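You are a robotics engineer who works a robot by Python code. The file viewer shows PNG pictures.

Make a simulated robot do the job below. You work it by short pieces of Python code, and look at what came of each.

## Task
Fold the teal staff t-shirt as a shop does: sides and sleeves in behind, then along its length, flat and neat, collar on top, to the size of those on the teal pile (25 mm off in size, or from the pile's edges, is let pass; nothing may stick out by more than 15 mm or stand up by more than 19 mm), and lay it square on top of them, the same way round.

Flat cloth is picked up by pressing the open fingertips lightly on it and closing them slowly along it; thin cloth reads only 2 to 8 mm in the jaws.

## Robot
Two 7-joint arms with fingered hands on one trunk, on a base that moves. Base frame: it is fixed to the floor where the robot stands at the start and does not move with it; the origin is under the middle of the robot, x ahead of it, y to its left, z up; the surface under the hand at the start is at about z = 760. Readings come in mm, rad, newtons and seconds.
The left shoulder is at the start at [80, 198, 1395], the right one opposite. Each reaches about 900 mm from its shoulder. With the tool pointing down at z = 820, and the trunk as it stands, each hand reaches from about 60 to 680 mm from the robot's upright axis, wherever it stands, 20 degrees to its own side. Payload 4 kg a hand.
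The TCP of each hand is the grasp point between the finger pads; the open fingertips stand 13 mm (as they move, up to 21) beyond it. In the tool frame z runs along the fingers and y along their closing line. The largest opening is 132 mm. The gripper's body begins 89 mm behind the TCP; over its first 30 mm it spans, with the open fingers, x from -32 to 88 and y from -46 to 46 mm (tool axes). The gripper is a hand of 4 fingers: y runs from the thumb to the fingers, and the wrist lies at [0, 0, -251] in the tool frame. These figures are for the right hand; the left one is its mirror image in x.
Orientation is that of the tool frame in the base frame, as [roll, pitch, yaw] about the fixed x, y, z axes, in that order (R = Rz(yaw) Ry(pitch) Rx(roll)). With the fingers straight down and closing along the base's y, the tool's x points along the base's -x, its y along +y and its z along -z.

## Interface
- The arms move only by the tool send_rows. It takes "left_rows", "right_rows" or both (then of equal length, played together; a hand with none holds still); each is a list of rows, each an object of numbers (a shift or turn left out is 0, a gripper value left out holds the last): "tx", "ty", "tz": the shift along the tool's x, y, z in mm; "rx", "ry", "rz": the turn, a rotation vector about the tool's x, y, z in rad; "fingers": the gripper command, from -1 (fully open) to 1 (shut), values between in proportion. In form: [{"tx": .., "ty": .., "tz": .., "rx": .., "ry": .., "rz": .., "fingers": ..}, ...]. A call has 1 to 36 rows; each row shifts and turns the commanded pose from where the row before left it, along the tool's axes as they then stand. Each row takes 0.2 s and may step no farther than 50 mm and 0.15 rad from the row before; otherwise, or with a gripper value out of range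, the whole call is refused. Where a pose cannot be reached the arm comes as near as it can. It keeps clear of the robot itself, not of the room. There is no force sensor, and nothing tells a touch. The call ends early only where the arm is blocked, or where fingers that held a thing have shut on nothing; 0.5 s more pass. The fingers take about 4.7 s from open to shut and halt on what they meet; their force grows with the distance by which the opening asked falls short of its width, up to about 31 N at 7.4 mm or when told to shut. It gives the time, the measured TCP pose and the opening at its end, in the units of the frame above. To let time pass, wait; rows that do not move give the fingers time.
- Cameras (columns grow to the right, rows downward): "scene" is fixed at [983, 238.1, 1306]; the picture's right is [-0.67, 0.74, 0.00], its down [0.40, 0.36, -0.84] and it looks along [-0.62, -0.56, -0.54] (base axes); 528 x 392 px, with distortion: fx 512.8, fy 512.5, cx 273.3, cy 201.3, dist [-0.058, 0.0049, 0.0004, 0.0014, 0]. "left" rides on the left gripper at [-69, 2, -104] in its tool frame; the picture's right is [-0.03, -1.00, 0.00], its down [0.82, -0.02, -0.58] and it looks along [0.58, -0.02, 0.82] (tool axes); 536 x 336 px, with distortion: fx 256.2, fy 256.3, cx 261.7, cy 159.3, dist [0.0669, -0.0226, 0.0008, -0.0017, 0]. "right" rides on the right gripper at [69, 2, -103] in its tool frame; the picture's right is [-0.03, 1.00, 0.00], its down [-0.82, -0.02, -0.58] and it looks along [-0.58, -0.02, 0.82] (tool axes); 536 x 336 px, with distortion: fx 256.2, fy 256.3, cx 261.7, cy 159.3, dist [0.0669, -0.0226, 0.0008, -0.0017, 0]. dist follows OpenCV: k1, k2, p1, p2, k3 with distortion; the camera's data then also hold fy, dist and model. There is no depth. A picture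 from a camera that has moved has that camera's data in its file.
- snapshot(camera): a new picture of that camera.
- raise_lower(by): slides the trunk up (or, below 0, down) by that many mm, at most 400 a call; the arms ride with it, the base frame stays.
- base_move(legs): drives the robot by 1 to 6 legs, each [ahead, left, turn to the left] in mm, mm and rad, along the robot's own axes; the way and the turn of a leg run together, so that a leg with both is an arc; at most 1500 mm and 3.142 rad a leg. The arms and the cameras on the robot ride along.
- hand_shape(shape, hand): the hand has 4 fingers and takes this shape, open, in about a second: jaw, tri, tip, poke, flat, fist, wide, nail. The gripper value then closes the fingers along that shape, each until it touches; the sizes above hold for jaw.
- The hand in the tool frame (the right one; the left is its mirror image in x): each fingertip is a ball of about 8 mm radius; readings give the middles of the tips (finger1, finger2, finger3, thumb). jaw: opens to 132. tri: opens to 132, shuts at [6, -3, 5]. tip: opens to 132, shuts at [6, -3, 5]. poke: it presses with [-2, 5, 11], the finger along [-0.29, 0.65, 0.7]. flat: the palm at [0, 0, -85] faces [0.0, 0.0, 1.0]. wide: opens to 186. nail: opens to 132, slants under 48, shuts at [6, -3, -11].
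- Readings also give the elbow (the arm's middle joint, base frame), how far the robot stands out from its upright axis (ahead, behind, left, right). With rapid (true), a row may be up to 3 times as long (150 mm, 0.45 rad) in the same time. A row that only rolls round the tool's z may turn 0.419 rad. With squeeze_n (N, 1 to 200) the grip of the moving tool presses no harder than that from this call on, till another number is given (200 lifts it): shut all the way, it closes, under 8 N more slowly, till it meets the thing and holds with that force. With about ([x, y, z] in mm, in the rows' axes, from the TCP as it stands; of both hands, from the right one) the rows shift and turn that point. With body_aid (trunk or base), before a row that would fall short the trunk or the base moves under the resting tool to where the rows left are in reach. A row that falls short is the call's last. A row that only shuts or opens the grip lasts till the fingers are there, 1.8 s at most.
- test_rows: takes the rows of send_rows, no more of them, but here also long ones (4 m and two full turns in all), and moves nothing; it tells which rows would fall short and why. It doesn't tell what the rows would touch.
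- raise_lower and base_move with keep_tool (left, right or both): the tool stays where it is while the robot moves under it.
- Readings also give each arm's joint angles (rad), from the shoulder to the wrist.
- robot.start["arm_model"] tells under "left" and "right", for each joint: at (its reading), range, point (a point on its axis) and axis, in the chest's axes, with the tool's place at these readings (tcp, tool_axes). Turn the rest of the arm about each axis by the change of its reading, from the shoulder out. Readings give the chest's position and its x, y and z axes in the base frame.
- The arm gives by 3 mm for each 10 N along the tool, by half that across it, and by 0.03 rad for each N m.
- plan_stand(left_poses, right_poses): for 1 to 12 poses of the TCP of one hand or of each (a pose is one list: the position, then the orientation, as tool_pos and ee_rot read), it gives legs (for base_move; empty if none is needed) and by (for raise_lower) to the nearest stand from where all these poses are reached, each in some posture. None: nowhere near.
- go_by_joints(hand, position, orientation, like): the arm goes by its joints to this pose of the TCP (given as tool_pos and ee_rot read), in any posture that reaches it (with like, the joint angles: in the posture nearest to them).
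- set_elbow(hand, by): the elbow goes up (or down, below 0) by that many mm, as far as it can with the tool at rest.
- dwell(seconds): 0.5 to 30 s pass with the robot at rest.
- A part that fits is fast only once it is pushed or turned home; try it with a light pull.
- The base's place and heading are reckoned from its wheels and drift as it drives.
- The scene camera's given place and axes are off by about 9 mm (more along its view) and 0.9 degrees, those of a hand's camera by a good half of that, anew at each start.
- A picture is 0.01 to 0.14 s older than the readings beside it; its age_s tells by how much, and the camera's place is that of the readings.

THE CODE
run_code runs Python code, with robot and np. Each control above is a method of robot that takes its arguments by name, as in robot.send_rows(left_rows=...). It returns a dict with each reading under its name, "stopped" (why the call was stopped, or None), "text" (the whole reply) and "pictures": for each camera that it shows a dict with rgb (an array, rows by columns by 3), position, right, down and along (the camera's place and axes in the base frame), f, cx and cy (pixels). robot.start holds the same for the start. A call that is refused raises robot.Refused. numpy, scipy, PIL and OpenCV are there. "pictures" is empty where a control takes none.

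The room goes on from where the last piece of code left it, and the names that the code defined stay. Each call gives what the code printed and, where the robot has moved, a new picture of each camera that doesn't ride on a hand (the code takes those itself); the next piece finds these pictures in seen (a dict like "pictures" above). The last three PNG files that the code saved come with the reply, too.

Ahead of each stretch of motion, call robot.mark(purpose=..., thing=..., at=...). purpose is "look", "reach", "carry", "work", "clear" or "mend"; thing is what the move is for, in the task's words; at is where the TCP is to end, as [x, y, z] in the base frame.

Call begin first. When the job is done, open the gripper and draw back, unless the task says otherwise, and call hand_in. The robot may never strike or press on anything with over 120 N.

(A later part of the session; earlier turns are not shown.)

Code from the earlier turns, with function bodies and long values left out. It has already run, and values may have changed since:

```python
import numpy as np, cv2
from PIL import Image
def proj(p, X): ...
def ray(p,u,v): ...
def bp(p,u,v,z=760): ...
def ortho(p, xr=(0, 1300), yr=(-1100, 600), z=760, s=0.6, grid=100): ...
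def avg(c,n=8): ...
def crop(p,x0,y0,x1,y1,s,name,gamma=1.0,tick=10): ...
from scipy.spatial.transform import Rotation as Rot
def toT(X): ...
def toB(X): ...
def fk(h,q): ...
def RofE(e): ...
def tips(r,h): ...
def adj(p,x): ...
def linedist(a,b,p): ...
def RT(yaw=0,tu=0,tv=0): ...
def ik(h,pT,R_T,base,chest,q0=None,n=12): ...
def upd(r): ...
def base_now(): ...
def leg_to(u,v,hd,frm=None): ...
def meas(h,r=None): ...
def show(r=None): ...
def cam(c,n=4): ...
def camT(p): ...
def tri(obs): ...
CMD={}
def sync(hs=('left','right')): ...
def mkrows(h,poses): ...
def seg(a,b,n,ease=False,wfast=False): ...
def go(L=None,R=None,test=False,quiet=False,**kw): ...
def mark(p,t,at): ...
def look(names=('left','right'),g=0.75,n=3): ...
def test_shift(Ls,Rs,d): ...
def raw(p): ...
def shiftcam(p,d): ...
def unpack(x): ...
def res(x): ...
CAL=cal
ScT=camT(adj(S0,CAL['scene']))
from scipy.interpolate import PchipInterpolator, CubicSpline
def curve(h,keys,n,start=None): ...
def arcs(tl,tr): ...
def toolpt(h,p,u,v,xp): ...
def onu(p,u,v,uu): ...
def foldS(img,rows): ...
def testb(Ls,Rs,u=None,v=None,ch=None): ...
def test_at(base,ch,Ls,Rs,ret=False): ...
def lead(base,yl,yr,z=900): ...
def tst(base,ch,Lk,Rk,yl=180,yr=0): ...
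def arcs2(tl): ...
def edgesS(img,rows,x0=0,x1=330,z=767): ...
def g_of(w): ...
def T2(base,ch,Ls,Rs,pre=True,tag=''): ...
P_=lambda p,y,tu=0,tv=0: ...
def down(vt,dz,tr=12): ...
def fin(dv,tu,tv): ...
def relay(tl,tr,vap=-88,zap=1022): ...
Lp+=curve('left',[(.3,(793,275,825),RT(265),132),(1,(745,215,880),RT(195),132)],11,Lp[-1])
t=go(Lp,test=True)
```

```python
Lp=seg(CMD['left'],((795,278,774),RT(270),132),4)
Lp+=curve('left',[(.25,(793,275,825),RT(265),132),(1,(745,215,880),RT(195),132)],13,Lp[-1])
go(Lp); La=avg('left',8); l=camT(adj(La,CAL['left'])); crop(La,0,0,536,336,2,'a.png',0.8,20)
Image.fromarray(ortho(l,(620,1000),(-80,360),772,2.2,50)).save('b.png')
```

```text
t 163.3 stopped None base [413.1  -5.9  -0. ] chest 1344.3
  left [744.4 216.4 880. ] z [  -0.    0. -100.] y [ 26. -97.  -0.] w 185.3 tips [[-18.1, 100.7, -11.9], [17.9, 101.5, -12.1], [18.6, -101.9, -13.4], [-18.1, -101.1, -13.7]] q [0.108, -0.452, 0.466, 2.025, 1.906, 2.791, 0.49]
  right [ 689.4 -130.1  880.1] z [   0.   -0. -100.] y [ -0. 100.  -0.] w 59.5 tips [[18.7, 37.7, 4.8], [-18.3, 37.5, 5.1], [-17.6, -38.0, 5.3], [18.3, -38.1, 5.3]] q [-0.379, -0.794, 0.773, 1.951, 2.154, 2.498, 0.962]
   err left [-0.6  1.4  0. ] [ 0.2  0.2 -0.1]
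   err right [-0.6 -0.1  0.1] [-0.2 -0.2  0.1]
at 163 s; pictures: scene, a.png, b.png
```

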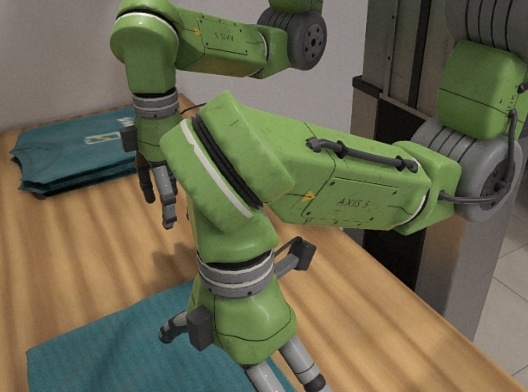

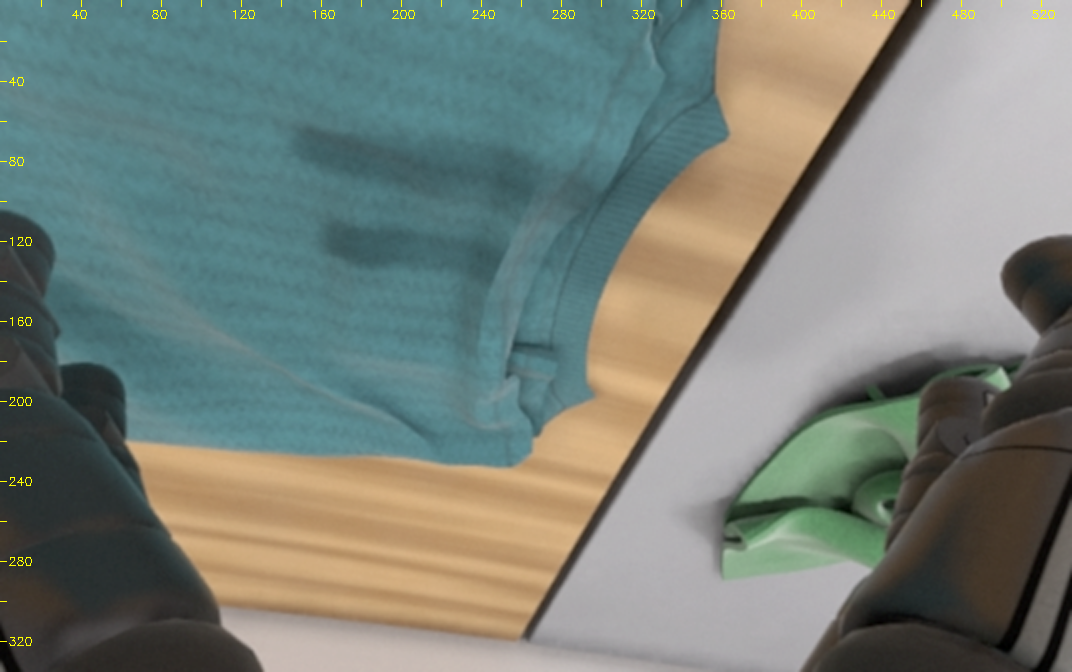

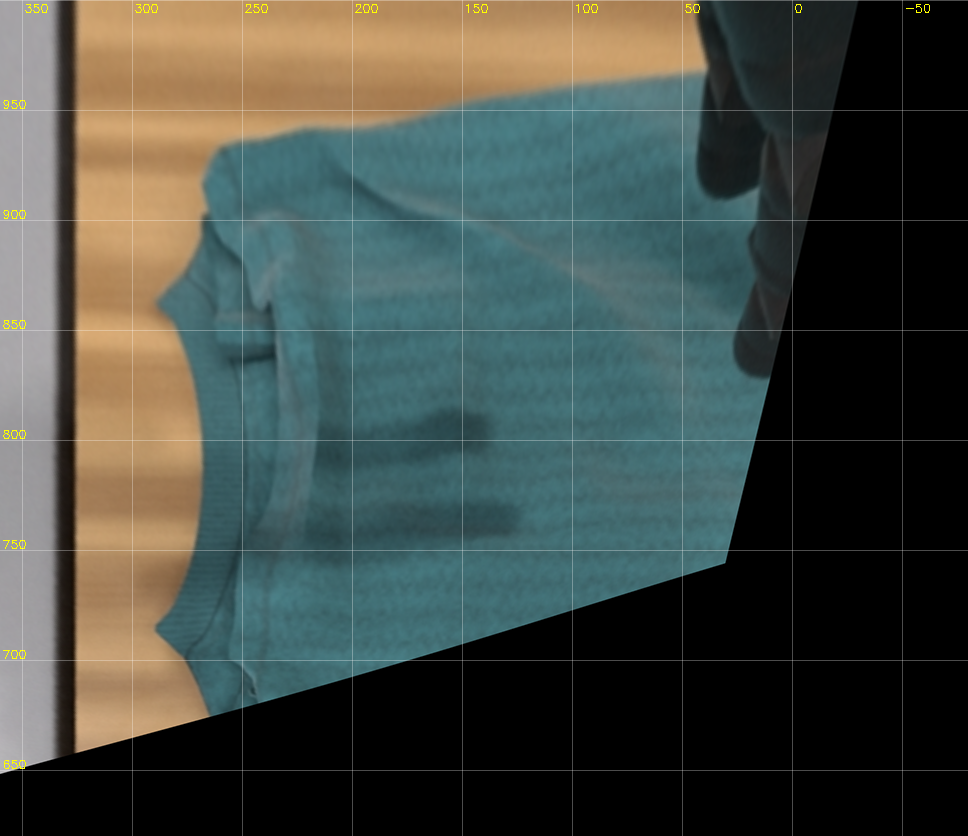

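```python
print('wall',bp(ScT,350,238,0),bp(ScT,460,196,0),'table corner',bp(ScT,181,93,761))
def pair(c,phi,tau,w=0,half=100,yl=180,yr=0):
    Rz=Rot.from_euler('z',np.radians(phi)).as_matrix(); c=np.array(c,float); e=Rz@[half,0,0]
    return (c+e,Rz@RT(yl,0,tau),w),(c-e,Rz@RT(yr,0,tau),w)
def pairs(keys):
    a=[pair(*k) for k in keys]; return [x[0] for x in a],[x[1] for x in a]
b=base_now()
for ch in (1344,1390):
    print('pick',ch,test_at(b,ch,*pairs([((797,-42,850),0,5),((797,-42,780),0,5),((797,-22,780),0,14),((797,-20,800),0,10)]),True))
for ch in (1390,1425):
  for uend,tau in [(900,-40),(950,-35),(1000,-30)]:
    ks=[((797,-42,850),0,5),((797,-20,870),0,10),((815,-20,960),15,-8),((uend*.6+330,-20,1060),50,tau*.75),((uend,-20,1160),90,tau)]
    print('lift',ch,uend,test_at(b,ch,*pairs(ks),True))
```

```text
wall [-243.8 -821.9    0. ] [-887.9 -821.3    0. ] table corner [ 413.  -837.4  761. ]
pick 1344 ['every row is in reach']
pick 1390 ['every row is in reach']
lift 1390 900 ['every row is in reach']
lift 1390 950 ['every row is in reach']
lift 1390 1000 ['every row is in reach']
lift 1425 900 ['every row is in reach']
lift 1425 950 ['every row is in reach']
lift 1425 1000 ['every row is in reach']
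at 163 s; pictures: scene
```

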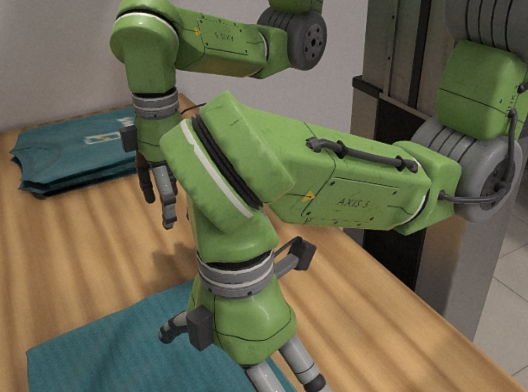

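```python
def laytest(bn,ch,taus=(-35,-40,-45),uend=960):
    d=np.array([b[0]-bn[0],b[1]-bn[1],0])
    ks=[((797,-20,870),0,10),((815,-20,960),15,-8),((uend*.6+330,-20,1060),50,-26),((uend,-20,1160),90,-35)]
    for c,t in [((940,-597,1150),taus[0]),((900,-597,1090),taus[0]),((740,-597,960),taus[1]),((590,-597,835),taus[2]),((565,-597,826),taus[2]),((490,-597,830),taus[2])]: ks.append((np.array(c)+d,90,t))
    print(bn,ch,taus,test_at(b,ch,*pairs(ks),True))
for bn in [(160,-480),(120,-480),(80,-480),(120,-520)]:
  for ch in (1425,1344):
    for taus in [(-35,-35,-30),(-40,-40,-45)]: laytest(bn,ch,taus)
```

```text
(160, -480) 1425 (-35, -35, -30) ['left hand would fall short: row 7, 8, 9, 10 (row 7: joint 7 at its end (1 is at the shoulder); short by 130.0 mm and 0.0 rad; another posture of the a', 'right hand would fall short: row 10 (row 10: joint 5 at its end (1 is at the shoulder); short by 75.0 mm and 0.0 rad; no clear posture reaches the las']
(160, -480) 1425 (-40, -40, -45) ['left hand would fall short: row 6, 7, 8, 9, 10 (row 6: joint 7 at its end (1 is at the shoulder); short by 35.0 mm and 0.0 rad; another posture of the', 'right hand would fall short: row 8, 9, 10 (row 8: joint 5 at its end (1 is at the shoulder); short by 115.0 mm and 0.052 rad; no clear posture reaches']
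(160, -480) 1344 (-35, -35, -30) ['left hand would fall short: row 8, 9, 10 (row 8: joint 7 at its end (1 is at the shoulder); short by 151.0 mm and 0.07 rad; another posture of the arm', "right hand would fall short: row 10 (row 10: the arm would meet the robot's body; short by 7.0 mm and 0.0 rad; no clear posture reaches the last pose "]
(160, -480) 1344 (-40, -40, -45) ['left hand would fall short: row 7, 8, 9, 10 (row 7: joint 3, 7 at its end (1 is at the shoulder); short by 12.0 mm and 0.017 rad; another posture of t', 'right hand would fall short: row 8, 9, 10 (row 8: joint 3, 5 at its end (1 is at the shoulder); short by 37.0 mm and 0.017 rad; no clear posture reach']
(120, -480) 1425 (-35, -35, -30) ['left hand would fall short: row 5, 6, 7, 8, 9, 10 (row 5: joint 7 at its end (1 is at the shoulder); short by 18.0 mm and 0.0 rad; another posture of ', 'right hand would fall short: row 10 (row 10: joint 5 at its end (1 is at the shoulder); short by 28.0 mm and 0.0 rad; another posture of the arm reach']
(120, -480) 1425 (-40, -40, -45) ['left hand would fall short: row 5, 6, 7, 8, 9, 10 (row 5: joint 7 at its end (1 is at the shoulder); short by 25.0 mm and 0.0 rad; another posture of ', 'right hand would fall short: row 8, 9, 10 (row 8: joint 3, 5 at its end (1 is at the shoulder); short by 86.0 mm and 0.052 rad; the last pose is in re']
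(120, -480) 1344 (-35, -35, -30) ['left hand would fall short: row 8, 9, 10 (row 8: joint 7 at its end (1 is at the shoulder); short by 153.0 mm and 0.07 rad; another posture of the arm']
(120, -480) 1344 (-40, -40, -45) ['left hand would fall short: row 7, 8, 9, 10 (row 7: joint 3, 7 at its end (1 is at the shoulder); short by 22.0 mm and 0.017 rad; another posture of t', 'right hand would fall short: row 8, 9, 10 (row 8: joint 5 at its end (1 is at the shoulder); short by 31.0 mm and 0.017 rad; no clear posture reaches ']
(80, -480) 1425 (-35, -35, -30) ['left hand would fall short: row 5, 6, 7, 8, 9, 10 (row 5: joint 7 at its end (1 is at the shoulder); short by 51.0 mm and 0.0 rad; another posture of ']
(80, -480) 1425 (-40, -40, -45) ['left hand would fall short: row 5, 6, 7, 8, 9, 10 (row 5: joint 7 at its end (1 is at the shoulder); short by 55.0 mm and 0.017 rad; another posture o', 'right hand would fall short: row 8, 9, 10 (row 8: joint 3, 5 at its end (1 is at the shoulder); short by 86.0 mm and 0.052 rad; another posture of the']
(80, -480) 1344 (-35, -35, -30) ['left hand would fall short: row 5, 6, 8, 9, 10 (row 5: joint 7 at its end (1 is at the shoulder); short by 31.0 mm and 0.0 rad; another posture of the']
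(80, -480) 1344 (-40, -40, -45) ['left hand would fall short: row 5, 6, 7, 8, 9, 10 (row 5: joint 7 at its end (1 is at the shoulder); short by 25.0 mm and 0.0 rad; another posture of ', 'right hand would fall short: row 8, 9, 10 (row 8: joint 3, 5 at its end (1 is at the shoulder); short by 13.0 mm and 0.017 rad; the last pose is in re']
(120, -520) 1425 (-35, -35, -30) ['left hand would fall short: row 7, 8, 9, 10 (row 7: joint 3, 7 at its end (1 is at the shoulder); short by 52.0 mm and 0.017 rad; another posture of t']
(120, -520) 1425 (-40, -40, -45) ['left hand would fall short: row 7, 8, 9, 10 (row 7: joint 7 at its end (1 is at the shoulder); short by 165.0 mm and 0.0 rad; another posture of the a']
(120, -520) 1344 (-35, -35, -30) ['left hand would fall short: row 8, 9, 10 (row 8: joint 3, 7 at its end (1 is at the shoulder); short by 87.0 mm and 0.035 rad; another posture of the ']
(120, -520) 1344 (-40, -40, -45) ['left hand would fall short: row 8, 9, 10 (row 8: joint 7 at its end (1 is at the shoulder); short by 177.0 mm and 0.087 rad; another posture of the ar']
at 163 s; pictures: scene
```

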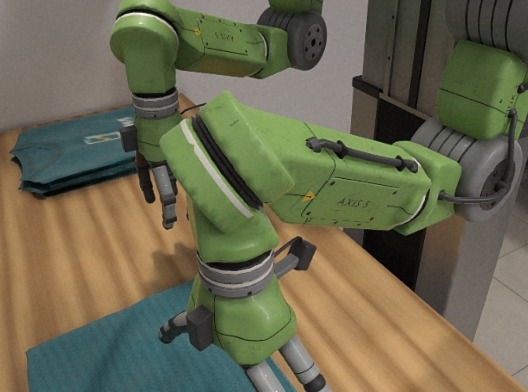

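```python
def pairs(keys,yl=0):
    a=[pair(*k,yl=yl) for k in keys]; return [x[0] for x in a],[x[1] for x in a]
def laytest(bn,ch,taus,uend=960):
    d=np.array([b[0]-bn[0],b[1]-bn[1],0])
    ks=[((797,-42,780),0,5),((797,-22,780),0,14),((797,-20,870),0,10),((815,-20,960),15,-8),((uend*.6+330,-20,1060),50,-26),((uend,-20,1160),90,-35)]
    for c,t in [((930,-597,1140),taus[0]),((900,-597,1090),taus[0]),((740,-597,960),taus[1]),((590,-597,835),taus[2]),((565,-597,826),taus[2]),((500,-597,835),taus[2])]: ks.append((np.array(c)+d,90,t))
    Ls,Rs=pairs(ks); Ls=[((840,100,880),RT(100),44)]+Ls; Rs=[((695,-100,870),RT(0),44)]+Rs
    print(bn,ch,taus,test_at(b,ch,Ls,Rs,True))
for bn in [(130,-500),(100,-500),(120,-530)]:
  for ch in (1390,1344):
    for taus in [(-35,-35,-30),(-40,-38,-36)]: laytest(bn,ch,taus)
```

```text
(130, -500) 1390 (-35, -35, -30) ['every row is in reach']
(130, -500) 1390 (-40, -38, -36) ['every row is in reach']
(130, -500) 1344 (-35, -35, -30) ['every row is in reach']
(130, -500) 1344 (-40, -38, -36) ['every row is in reach']
(100, -500) 1390 (-35, -35, -30) ['every row is in reach']
(100, -500) 1390 (-40, -38, -36) ['every row is in reach']
(100, -500) 1344 (-35, -35, -30) ['every row is in reach']
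(100, -500) 1344 (-40, -38, -36) ['every row is in reach']
(120, -530) 1390 (-35, -35, -30) ['every row is in reach']
(120, -530) 1390 (-40, -38, -36) ['every row is in reach']
(120, -530) 1344 (-35, -35, -30) ['every row is in reach']
(120, -530) 1344 (-40, -38, -36) ['every row is in reach']
at 163 s; pictures: scene
```

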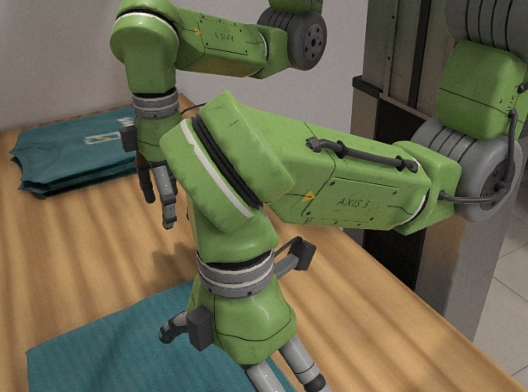

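```python
mark('reach','fold of the teal t-shirt',(897,-40,845))
upd(robot.hand_shape(shape='jaw',hand='left')); sync()
Lp=curve('left',[(.5,(840,90,880),RT(97),44),(1,(897,-40,845),RT(0,0,5),44)],25); Lp=[(p,Rm,44) for p,Rm,w in Lp]
Rp=seg(CMD['right'],((697,-44,845),RT(0,0,5),44),25,True,True)
t=go(Lp,Rp,test=True)
if 'every row' in t['text']:
    go(Lp,Rp); V=look(('left','right','scene'))
```

```text
every row is in reach
left fingertips at the last pose, as now bent (base frame): [[884.0, -240.0, 847.0], [850.0, -229.0, 847.0], [806.0, -372.0, 834.0], [840.0, -381.0, 834.0]]
right fingertips at the last pose, as now bent (base frame): [[647.0, -207.0, 844.0], [681.0, -218.0, 844.0], [659.0, -289.0, 837.0], [625.0, -280.0, 837.0]]
t 169.8 stopped None base [413.1  -5.9  -0. ] chest 1347.8
  left [897.6 -41.1 845. ] z [  -0.    9. -100.] y [  0. 100.   9.] w 42.8 tips [[-18.7, 30.0, 5.4], [18.3, 30.7, 5.7], [18.2, -30.2, 5.1], [-17.8, -29.2, 4.6]] q [-0.555, 0.147, 0.634, 0.934, 2.292, 2.196, -1.805]
  right [697.3 -44.1 845.3] z [  -1.    9. -100.] y [ -0. 100.   9.] w 44.2 tips [[18.6, 29.7, 5.0], [-17.8, 29.5, 5.3], [-18.4, -30.2, 4.3], [17.8, -30.1, 5.2]] q [-0.604, -0.538, 0.525, 1.901, 2.358, 2.33, 1.333]
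   err left [ 0.6 -1.1  0. ] [ 0.1  0.1 -0.2]
   err right [ 0.3 -0.1  0.3] [0.1 0.3 0.1]
at 170 s; pictures: scene, left.png, right.png, scene.png
```

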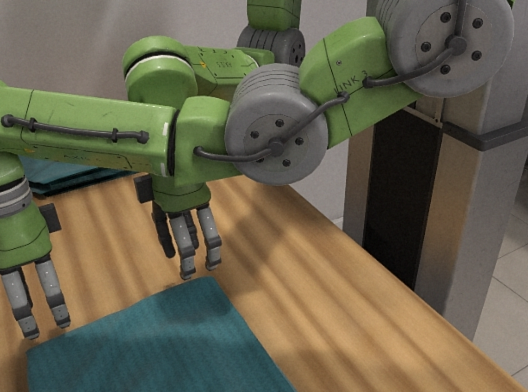

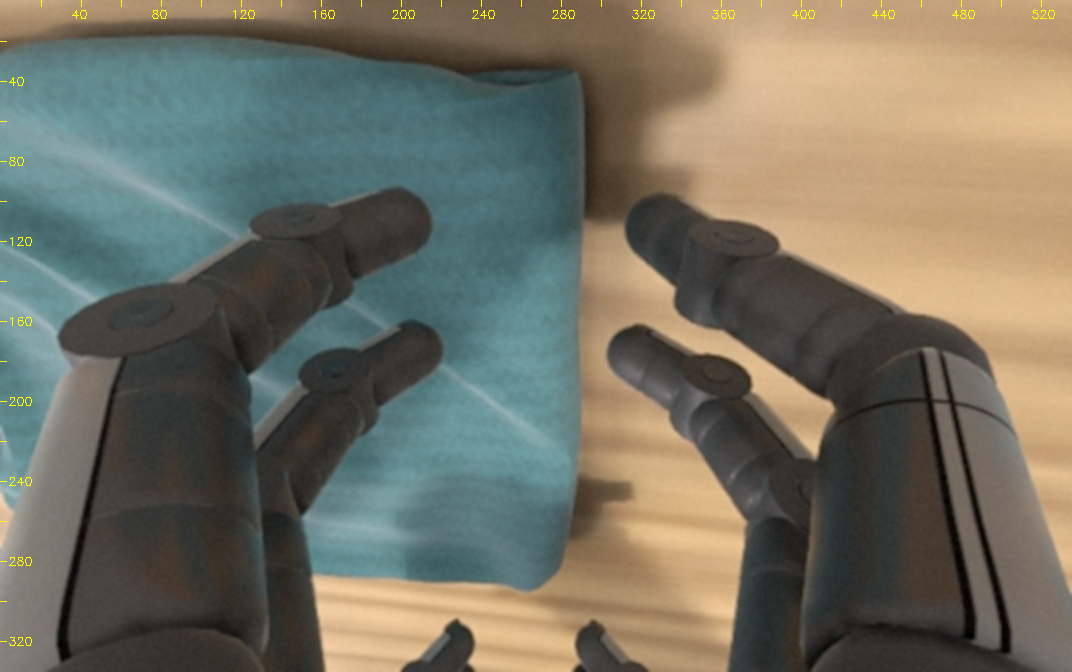

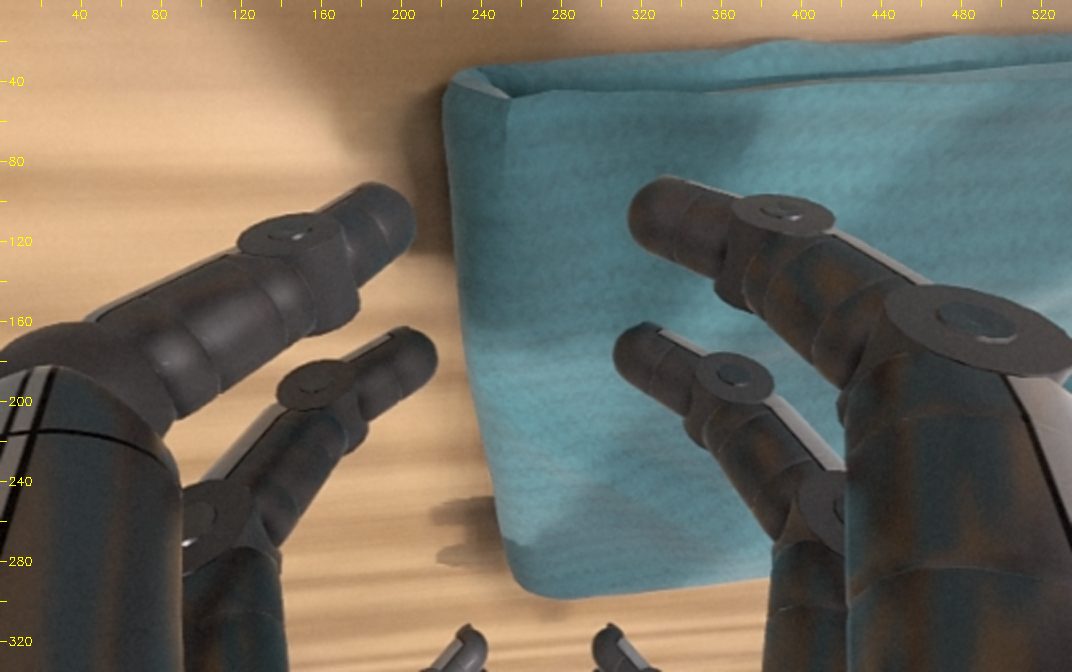

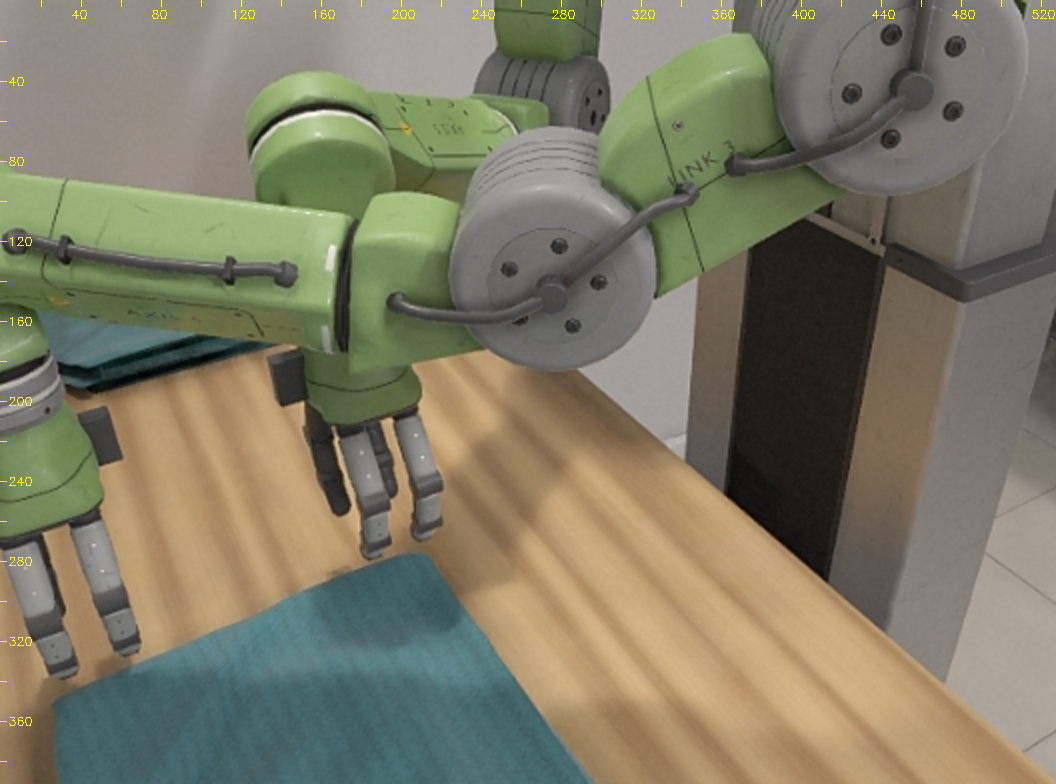

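```python
l=V['left']; r_=V['right']
print('L fold',[bp(l,*uv,776)[:2] for uv in [(289,40),(291,80),(289,150),(287,230)]],'far side',bp(l,280,36,772),bp(l,200,31,785),bp(l,60,19,788))
print('R fold',[bp(r_,*uv,776)[:2] for uv in [(222,50),(226,110),(236,190),(250,265)]],'near side C',bp(r_,240,33,770),bp(r_,385,20,770),bp(r_,520,18,770),'H',bp(r_,256,48,788),bp(r_,400,43,782))
print('near top',tri([(r_,(255,48)),(l,(265,294)),(ScT,(211,277))]))
```

```text
L fold [array([934.9, -49.9]), array([910.9, -53.1]), array([855.8, -56.3]), array([760.8, -61.7])] far side [936.2 -44.2 772. ] [939.2   1.8 785. ] [941.8  81.  788. ]
R fold [array([670.2, -61.4]), array([709. , -63.1]), array([783.7, -62.2]), array([894.9, -55.3])] near side C [662.4 -49.8 770. ] [659.1  39.7 770. ] [662.2 127.  770. ] H [667.3 -41.5 788. ] [670.1  46.1 782. ]
near top (array([667.9, -42.7, 790.7]), [1.3, 1.5, 2.0])
at 170 s; pictures: none, as the robot has not moved
```

```python
sync()
mark('reach','fold of the teal t-shirt',(900,-28,775))
go(curve('left',[(.5,(900,-46,805),RT(0,0,6.5),44),(1,(900,-46,776),RT(0,0,6.5),44)],7),curve('right',[(.5,(698,-54,805),RT(0,0,6.5),44),(1,(698,-54,776),RT(0,0,6.5),44)],7))
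V=look()
```

```text
t 171.6 stopped None base [413.1  -5.9  -0. ] chest 1340.5
  left [900.6 -47.2 779.2] z [  0.  11. -99.] y [-0. 99. 11.] w 43.2 tips [[-18.7, 30.0, 5.4], [17.8, 29.9, 4.3], [18.2, -30.2, 5.1], [-17.8, -29.2, 4.6]] q [-0.572, 0.269, 0.431, 0.845, 2.409, 1.953, -1.63]
  right [698.  -53.5 778.6] z [  0.  12. -99.] y [-0. 99. 12.] w 44.5 tips [[18.6, 29.7, 5.0], [-17.8, 28.8, 4.4], [-18.4, -30.2, 4.3], [17.8, -30.1, 5.2]] q [-0.545, -0.499, 0.361, 1.848, 2.571, 2.016, 1.454]
   err left [ 0.6 -1.2  3.2] [-0.1 -0.3  0.2]
   err right [-0.   0.5  2.6] [ 0.4 -0.2  0. ]
at 173 s; pictures: scene, left.png, right.png
```

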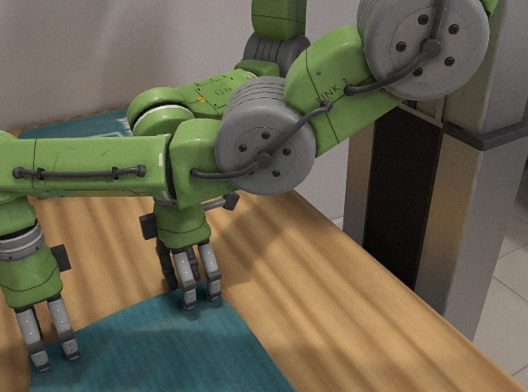

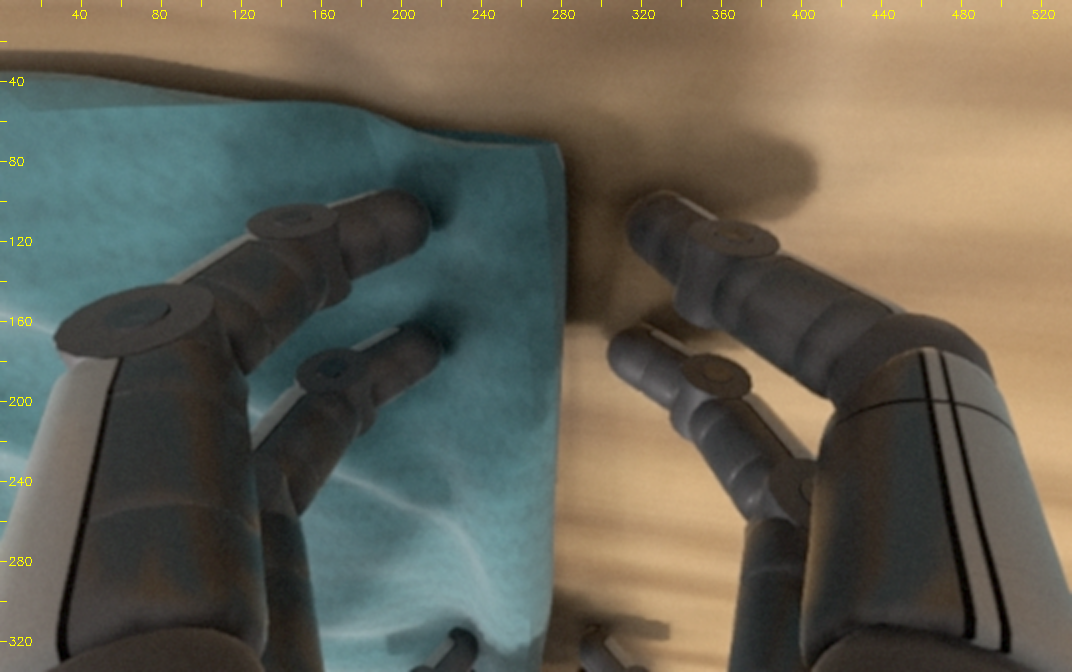

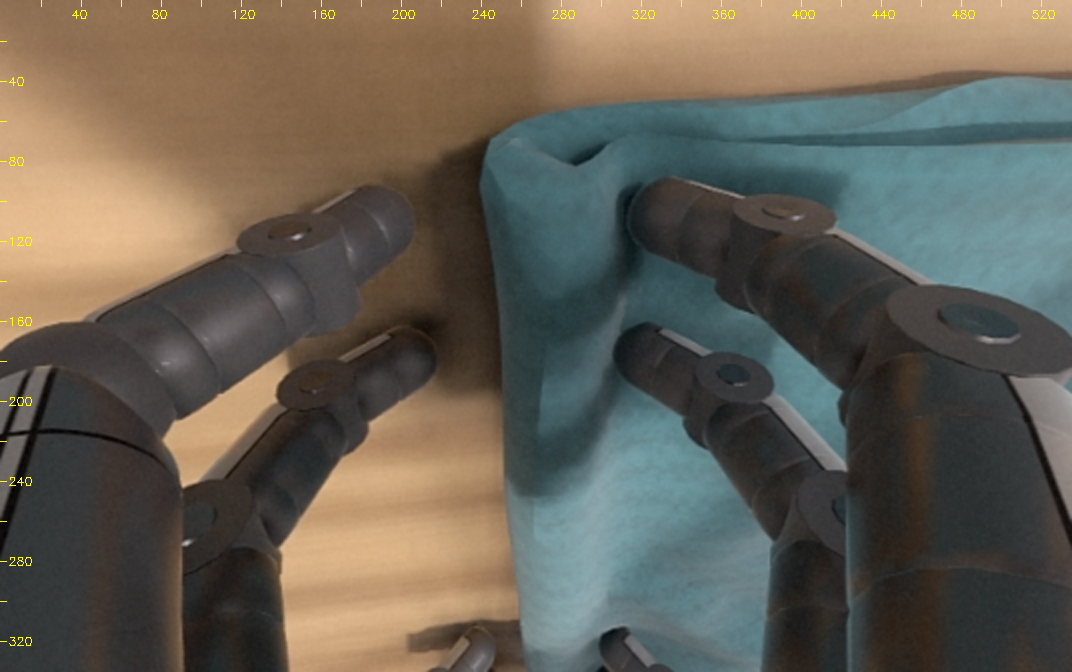

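```python
cams=look(('left','right','scene'))
show()
```

```text
t 171.6 stopped None base [413.1  -5.9  -0. ] chest 1340.5
  left [900.6 -47.2 779.2] z [  0.  11. -99.] y [-0. 99. 11.] w 43.2 tips [[-18.7, 30.0, 5.4], [17.8, 29.9, 4.3], [18.2, -30.2, 5.1], [-17.8, -29.2, 4.6]] q [-0.572, 0.269, 0.431, 0.845, 2.409, 1.953, -1.63]
  right [698.  -53.5 778.6] z [  0.  12. -99.] y [-0. 99. 12.] w 44.5 tips [[18.6, 29.7, 5.0], [-17.8, 28.8, 4.4], [-18.4, -30.2, 4.3], [17.8, -30.1, 5.2]] q [-0.545, -0.499, 0.361, 1.848, 2.571, 2.016, 1.454]
at 178 s; pictures: left.png, right.png, scene.png
```

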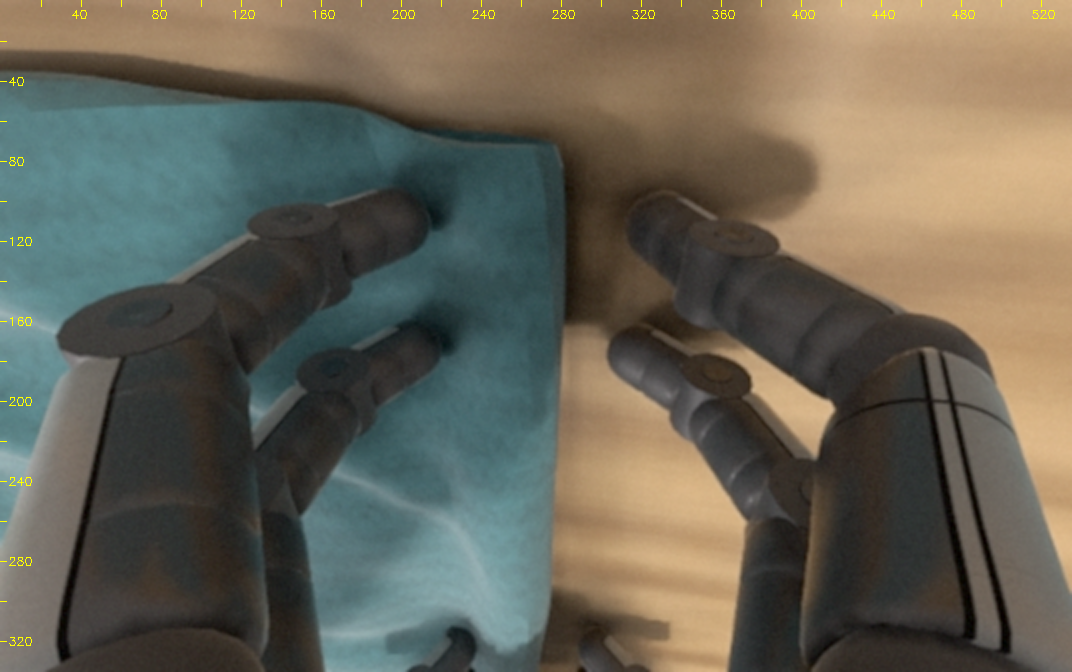

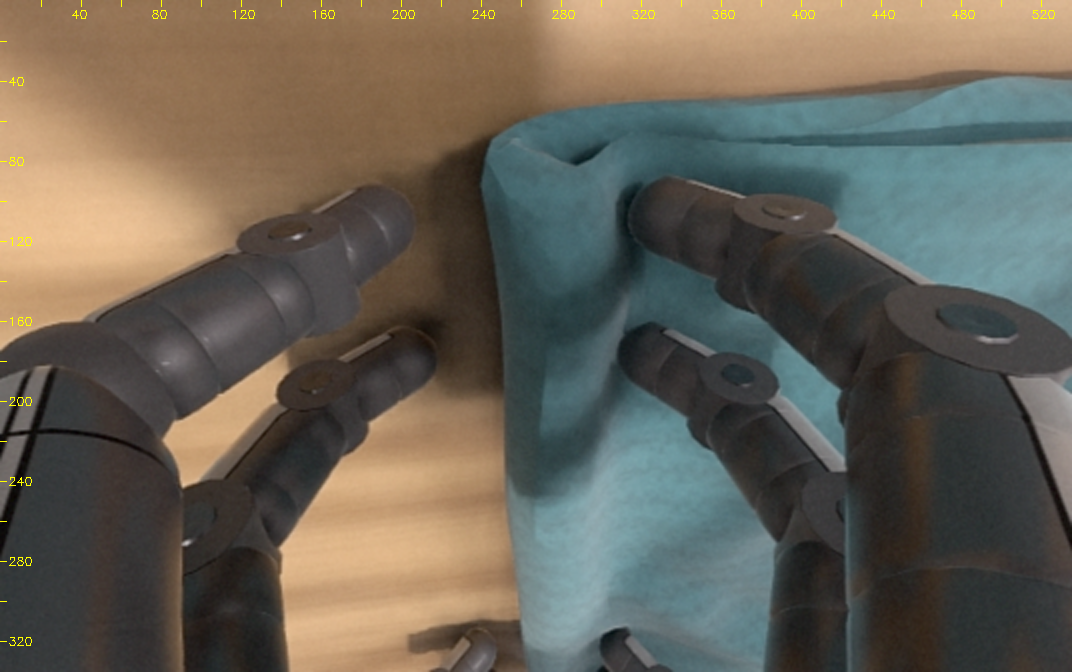

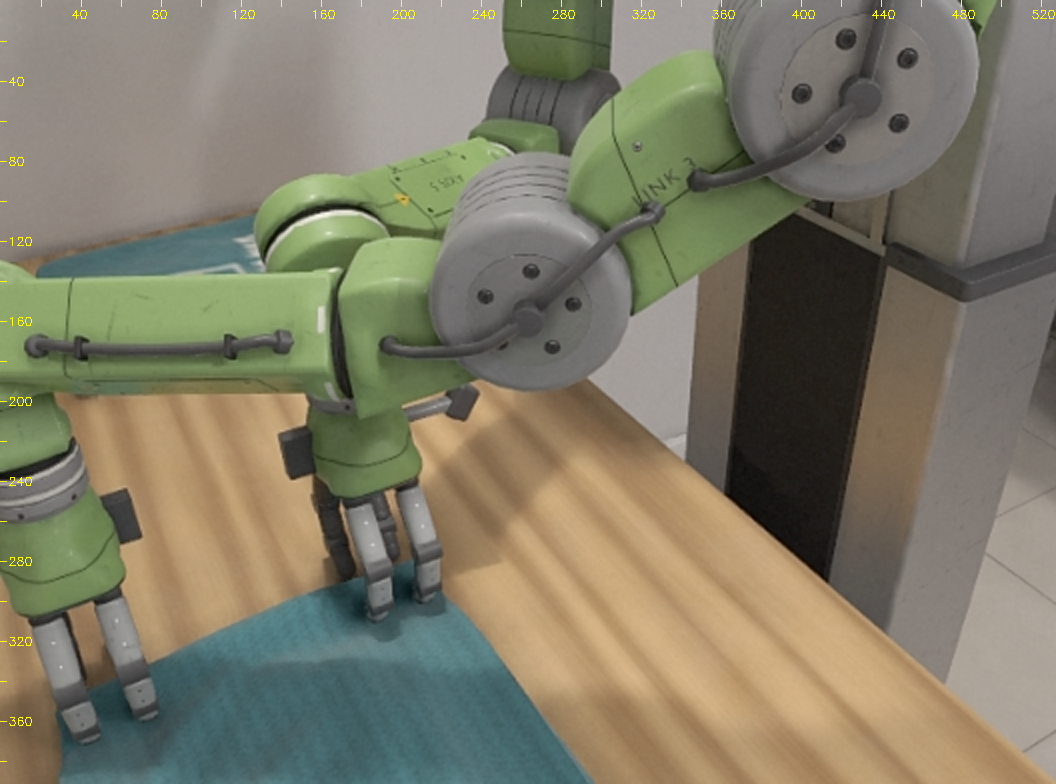

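```python
mark('reach','fold of the teal t-shirt',(698,-36,775))
def closing(h,dv):
    p,R,w=CMD[h]
    ws=[40.5,37,33.5,30,27,24,19,14,9,4,0,0]
    out=[]
    for w_ in ws:
        f=(44-w_)/44
        out.append((p+np.array([0,dv*f,-1.5*f]),RT(0,0,6.5+5.5*f),w_))
    return out
L=closing('left',18);R=closing('right',18)
r=go(L,R)
cams=look(('left','right','scene'))
```

```text
t 180.8 stopped None base [413.1  -5.9  -0. ] chest 1340.4
  left [901.3 -31.1 778.7] z [  1.  20. -98.] y [-1. 98. 20.] w 16.0 tips [[-17.9, 9.6, 1.0], [18.4, 9.9, 2.8], [18.1, -7.7, 1.4], [-17.6, -9.1, 2.2]] q [-0.583, 0.283, 0.433, 0.805, 2.311, 1.988, -1.639]
  right [699.1 -36.5 778.4] z [  1.  21. -98.] y [ 0. 98. 21.] w 18.0 tips [[18.4, 8.0, 0.8], [-17.8, 9.9, 1.4], [-18.0, -9.4, 0.9], [17.8, -8.9, 0.9]] q [-0.524, -0.492, 0.333, 1.857, 2.698, 1.93, 1.482]
   err left [ 1.3 -3.1  4.2] [-0.3 -0.6  0.2]
   err right [ 1.1 -0.5  3.9] [ 0.3 -0.4 -0.1]
at 181 s; pictures: scene, left.png, right.png, scene.png
```

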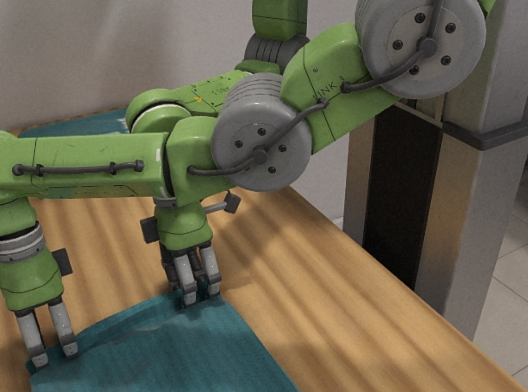

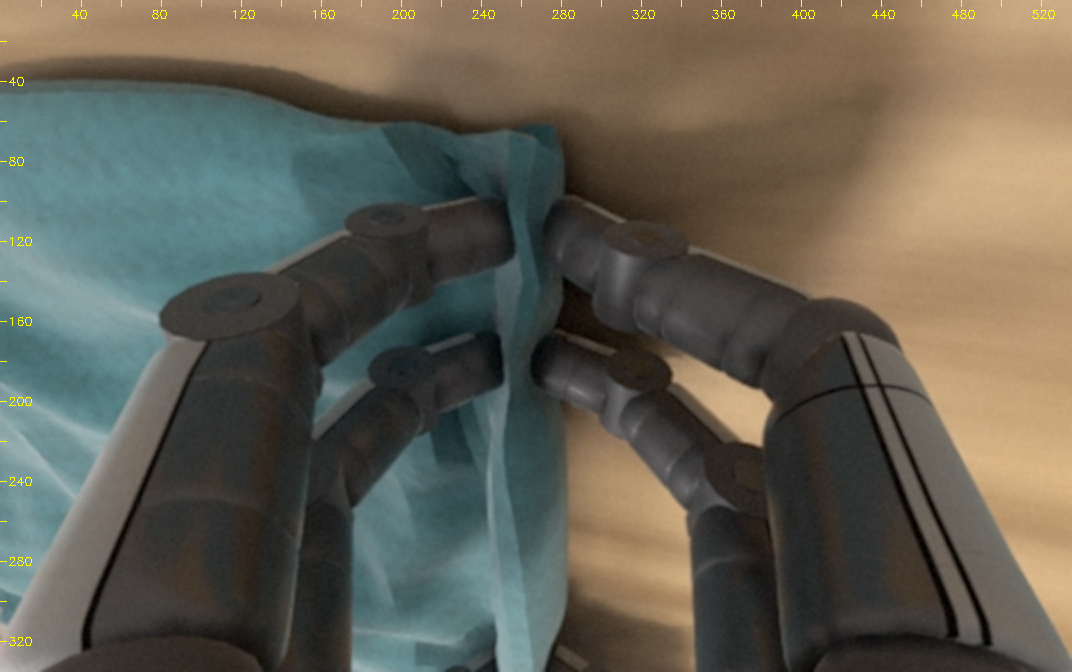

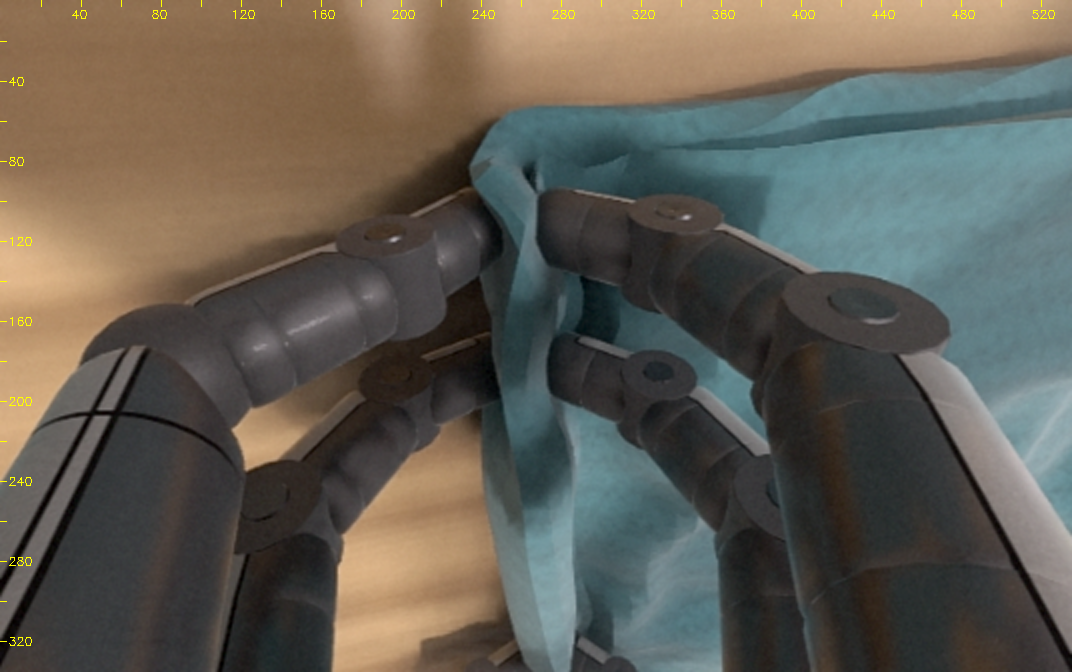

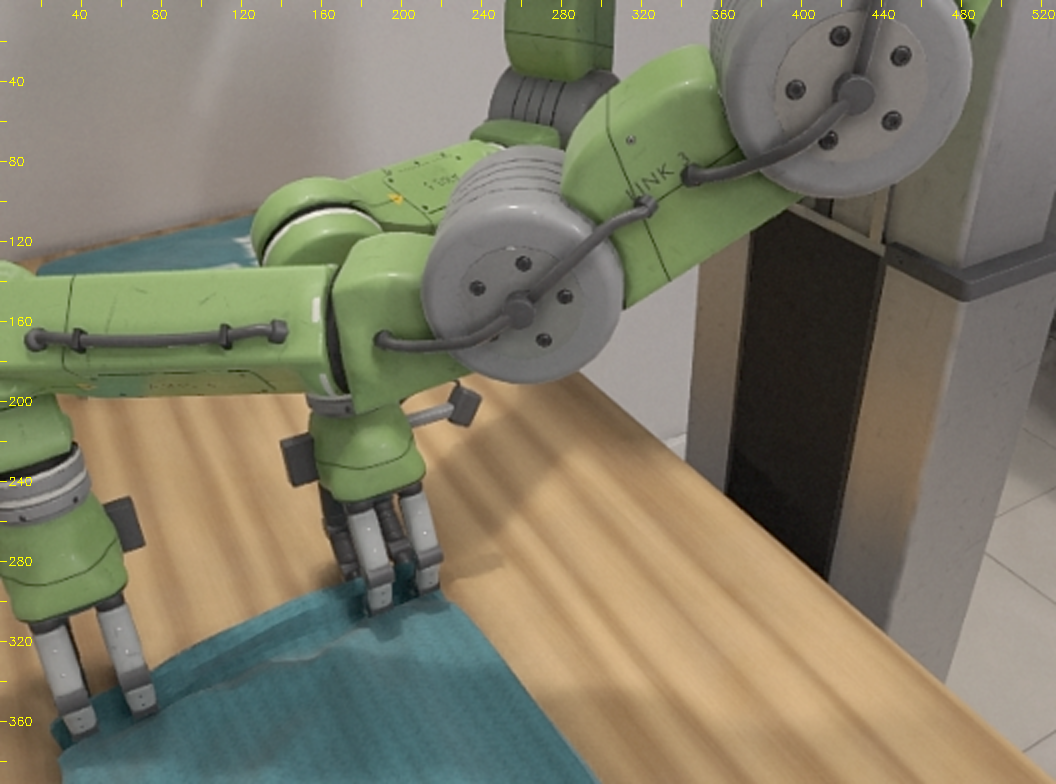

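```python
def path2(keys,n,half=101):
    Lk=[];Rk=[]
    for t,c,phi,tau in keys:
        l,r_=pair(c,phi,tau,0,half,0,0)
        Lk.append((t,*l));Rk.append((t,*r_))
    return Lk,Rk
def bundle_path(start,keys,n,half=101,w=0):
    "start,keys: (t,c,phi,tau); rigid pair interpolation"
    ks=[start]+keys
    ts=[k[0] for k in ks]
    Pp=PchipInterpolator(ts,np.array([list(k[1])+[k[2],k[3]] for k in ks],float))
    L=[];R=[]
    for t in np.linspace(0,1,n+1)[1:]:
        x=Pp(t); l,r_=pair(x[:3],x[3],x[4],w,half,0,0); L.append(l);R.append(r_)
    return L,R
st=(0,(799,-32,774.5),0,12)
for keys in ([(0.3,(799,-15,870),0,8),(0.65,(805,10,1000),0,-5),(1,(815,20,1110),0,-15)],
             [(0.3,(799,-15,870),0,8),(0.65,(820,0,1000),5,-8),(1,(870,0,1110),20,-20)]):
    L,R=bundle_path(st,keys,20)
    r=go(L,R,test=True)
print(robot.start['arm_model']['left'].keys())
```

```text
right hand would fall short: row 13, 14, 15, 16, 17, 18, 19, 20 (row 13: joint 3, 6 at its end (1 is at the shoulder); short by 12.0 mm and 0.017 rad; no clear posture reaches the last pose from here; it does with the base -300.0 mm ahead and 0.0 to the left; with body_aid the robot looks for a place from which the rows are in reach)
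left fingertips at the last pose, as now bent (base frame): [[899.0, -249.0, 1107.0], [865.0, -238.0, 1106.0], [860.0, -254.0, 1111.0], [894.0, -266.0, 1111.0]]
right fingertips at the last pose, as now bent (base frame): [[672.0, -181.0, 1107.0], [707.0, -190.0, 1107.0], [702.0, -207.0, 1112.0], [667.0, -197.0, 1111.0]]
right hand would fall short: row 13, 14, 15, 16, 17, 18, 19, 20 (row 13: joint 3, 6 at its end (1 is at the shoulder); short by 18.0 mm and 0.035 rad; no clear posture reaches the last pose from here; it does with the base -200.0 mm ahead and 0.0 to the left; it does with the tool turned by [0.384, -0.332, 0.122] rad about the base axes; with body_aid the robot looks for a place from which the rows are in reach)
left fingertips at the last pose, as now bent (base frame): [[948.0, -243.0, 1106.0], [912.0, -244.0, 1105.0], [913.0, -261.0, 1112.0], [949.0, -260.0, 1112.0]]
right fingertips at the last pose, as now bent (base frame): [[711.0, -257.0, 1107.0], [747.0, -254.0, 1106.0], [748.0, -272.0, 1112.0], [712.0, -274.0, 1111.0]]
dict_keys(['at', 'range', 'point', 'axis', 'slides', 'tcp', 'tool_axes'])
at 181 s; pictures: scene
```

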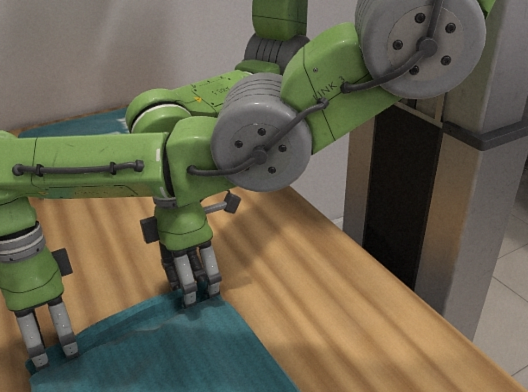

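```python
print(robot.start['arm_model']['left']['slides'], robot.start['arm_model']['left']['range'])
print([k for k in robot.start.keys()])
print(robot.start['text'][:2500])
st=(0,(799,-32,774.5),0,12)
keys=[(0.22,(799,-20,870),0,10),(0.42,(815,-20,960),15,-8),(0.7,(906,-20,1060),50,-26),(1,(960,-20,1160),90,-35)]
L,R=bundle_path(st,keys,32)
r=go(L,R,test=True)
```

```text
[False, False, False, False, False, False, False] [[-1.8675, 1.8675], [-1.15192, 2.16421], [-0.45379, 1.65806], [0.03491, 2.56563], [-2.86234, 2.86234], [-2.86234, 2.86234], [-3.00197, 3.00197]]
['stopped', 'text', 'time_s', 'left_tool_pos', 'left_ee_rot', 'left_gripper_width', 'left_shape', 'left_fingertips', 'left_joint angles', 'left_elbow', 'right_tool_pos', 'right_ee_rot', 'right_gripper_width', 'right_shape', 'right_fingertips', 'right_joint angles', 'right_elbow', 'trunk travel left (down, up)', 'robot x, y, heading', 'stands out', 'chest position', 'chest axes', 'pictures', 'arm_model']
time_s: 0.0
left_tool_pos: [386.3, 46.5, 959.7]
left_ee_rot: [-3.142, 0.0, -3.142]
left_gripper_width: 131.9
left_shape: jaw
left_fingertips: [[-18.3, 74.0, 5.0], [18.5, 73.4, 5.7], [18.2, -75.0, 5.3], [-18.3, -74.4, 4.4]]
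left_joint angles: [-0.457, -0.602, 1.288, 1.206, 2.215, 2.423, -2.039]
left_elbow: [115.0, 180.0, 1149.0]
right_tool_pos: [331.3, -317.4, 980.5]
right_ee_rot: [3.138, 0.0, -3.142]
right_gripper_width: 131.9
right_shape: jaw
right_fingertips: [[18.0, 74.0, 4.6], [-17.9, 73.7, 4.8], [-18.4, -74.4, 5.0], [17.4, -74.6, 5.4]]
right_joint angles: [0.447, -0.747, 1.166, 1.6, 1.977, 2.719, -0.04]
right_elbow: [68.0, -192.0, 1133.0]
trunk travel left (down, up): [-804.0, 36.0]
robot x, y, heading: [1.2, -0.3, 0.001]
stands out: [480.0, 280.0, 320.0, 400.0]
chest position: [1.4, -0.6, 1394.7]
chest axes: [[1.0, 0.0, -0.001], [0.0, 1.0, 0.0004], [0.001, -0.0004, 1.0]]
right hand would fall short: row 17 (row 17: joint 3, 6 at its end (1 is at the shoulder); short by 11.0 mm and 0.035 rad; another posture of the arm reaches the last pose; with body_aid the robot looks for a place from which the rows are in reach)
left fingertips at the last pose, as now bent (base frame): [[938.0, -187.0, 1154.0], [927.0, -221.0, 1153.0], [941.0, -225.0, 1164.0], [953.0, -191.0, 1164.0]]
right fingertips at the last pose, as now bent (base frame): [[869.0, -417.0, 1155.0], [878.0, -382.0, 1154.0], [893.0, -387.0, 1165.0], [883.0, -421.0, 1164.0]]
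at 181 s; pictures: scene
```

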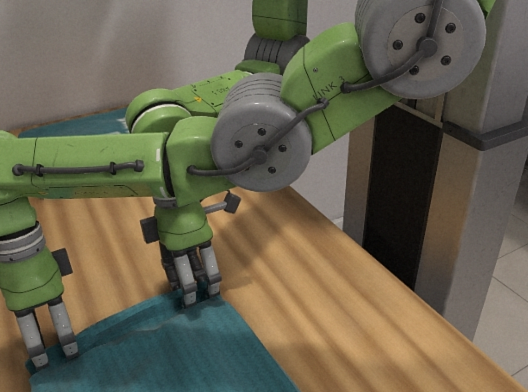

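```python
b=base_now(); print(b)
def tst(base,ch,L,R): 
    o=test_at(base,ch,L,R,True); print(base,ch,o)
up=80
st=(0,(799,-32,774.5+up),0,12)
for keys in ([(0.22,(799,-15,950),0,5),(0.42,(815,-10,1035),12,-8),(0.7,(900,-15,1120),50,-26),(1,(960,-20,1170),90,-35)],
             [(0.22,(799,-15,950),0,5),(0.42,(812,-10,1030),8,-8),(0.7,(890,-15,1110),40,-24),(1,(960,-20,1170),90,-35)]):
    L,R=bundle_path(st,keys,32)
    tst((b[0],b[1],b[2]),1340.4+up,L,R)
# lay-down, appended after the lift so that the posture is as it will be
def shiftS(S,d): return [(p+np.array(d),Rm,w) for p,Rm,w in S]
Lq,Rq=bundle_path(st,keys,14)
for bs in ((120,-510),(150,-510),(180,-510)):
    d=(b[0]-bs[0],b[1]-bs[1],0)
    st2=(0,(960-d[0],-20-d[1],1170),90,-35)
    keys2=[(0.25,(930,-597,1150),90,-35),(0.4,(900,-597,1090),90,-35),(0.65,(740,-597,960),90,-35),(0.9,(590,-597,835),90,-35),(1,(555,-597,826),90,-35)]
    L2,R2=bundle_path(st2,keys2,20)
    tst((b[0],b[1],b[2]),1340.4+up,Lq+shiftS(L2,d),Rq+shiftS(R2,d))
```

```text
(np.float64(413.14723728374406), np.float64(-5.907649685762905), np.float64(-0.0033254129508588537))
(np.float64(413.14723728374406), np.float64(-5.907649685762905), np.float64(-0.0033254129508588537)) 1420.4 ['every row is in reach']
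(np.float64(413.14723728374406), np.float64(-5.907649685762905), np.float64(-0.0033254129508588537)) 1420.4 ['right hand would fall short: row 17 (row 17: joint 3, 6 at its end (1 is at the shoulder); short by 9.0 mm and 0.035 rad; another posture of the arm r']
(np.float64(413.14723728374406), np.float64(-5.907649685762905), np.float64(-0.0033254129508588537)) 1420.4 ['right hand would fall short: row 8, 9 (row 8: joint 3, 6 at its end (1 is at the shoulder); short by 29.0 mm and 0.122 rad; another posture of the arm']
(np.float64(413.14723728374406), np.float64(-5.907649685762905), np.float64(-0.0033254129508588537)) 1420.4 ['right hand would fall short: row 8, 9 (row 8: joint 3, 6 at its end (1 is at the shoulder); short by 29.0 mm and 0.122 rad; another posture of the arm']
(np.float64(413.14723728374406), np.float64(-5.907649685762905), np.float64(-0.0033254129508588537)) 1420.4 ['right hand would fall short: row 8, 9 (row 8: joint 3, 6 at its end (1 is at the shoulder); short by 29.0 mm and 0.122 rad; another posture of the arm']
at 181 s; pictures: scene
```

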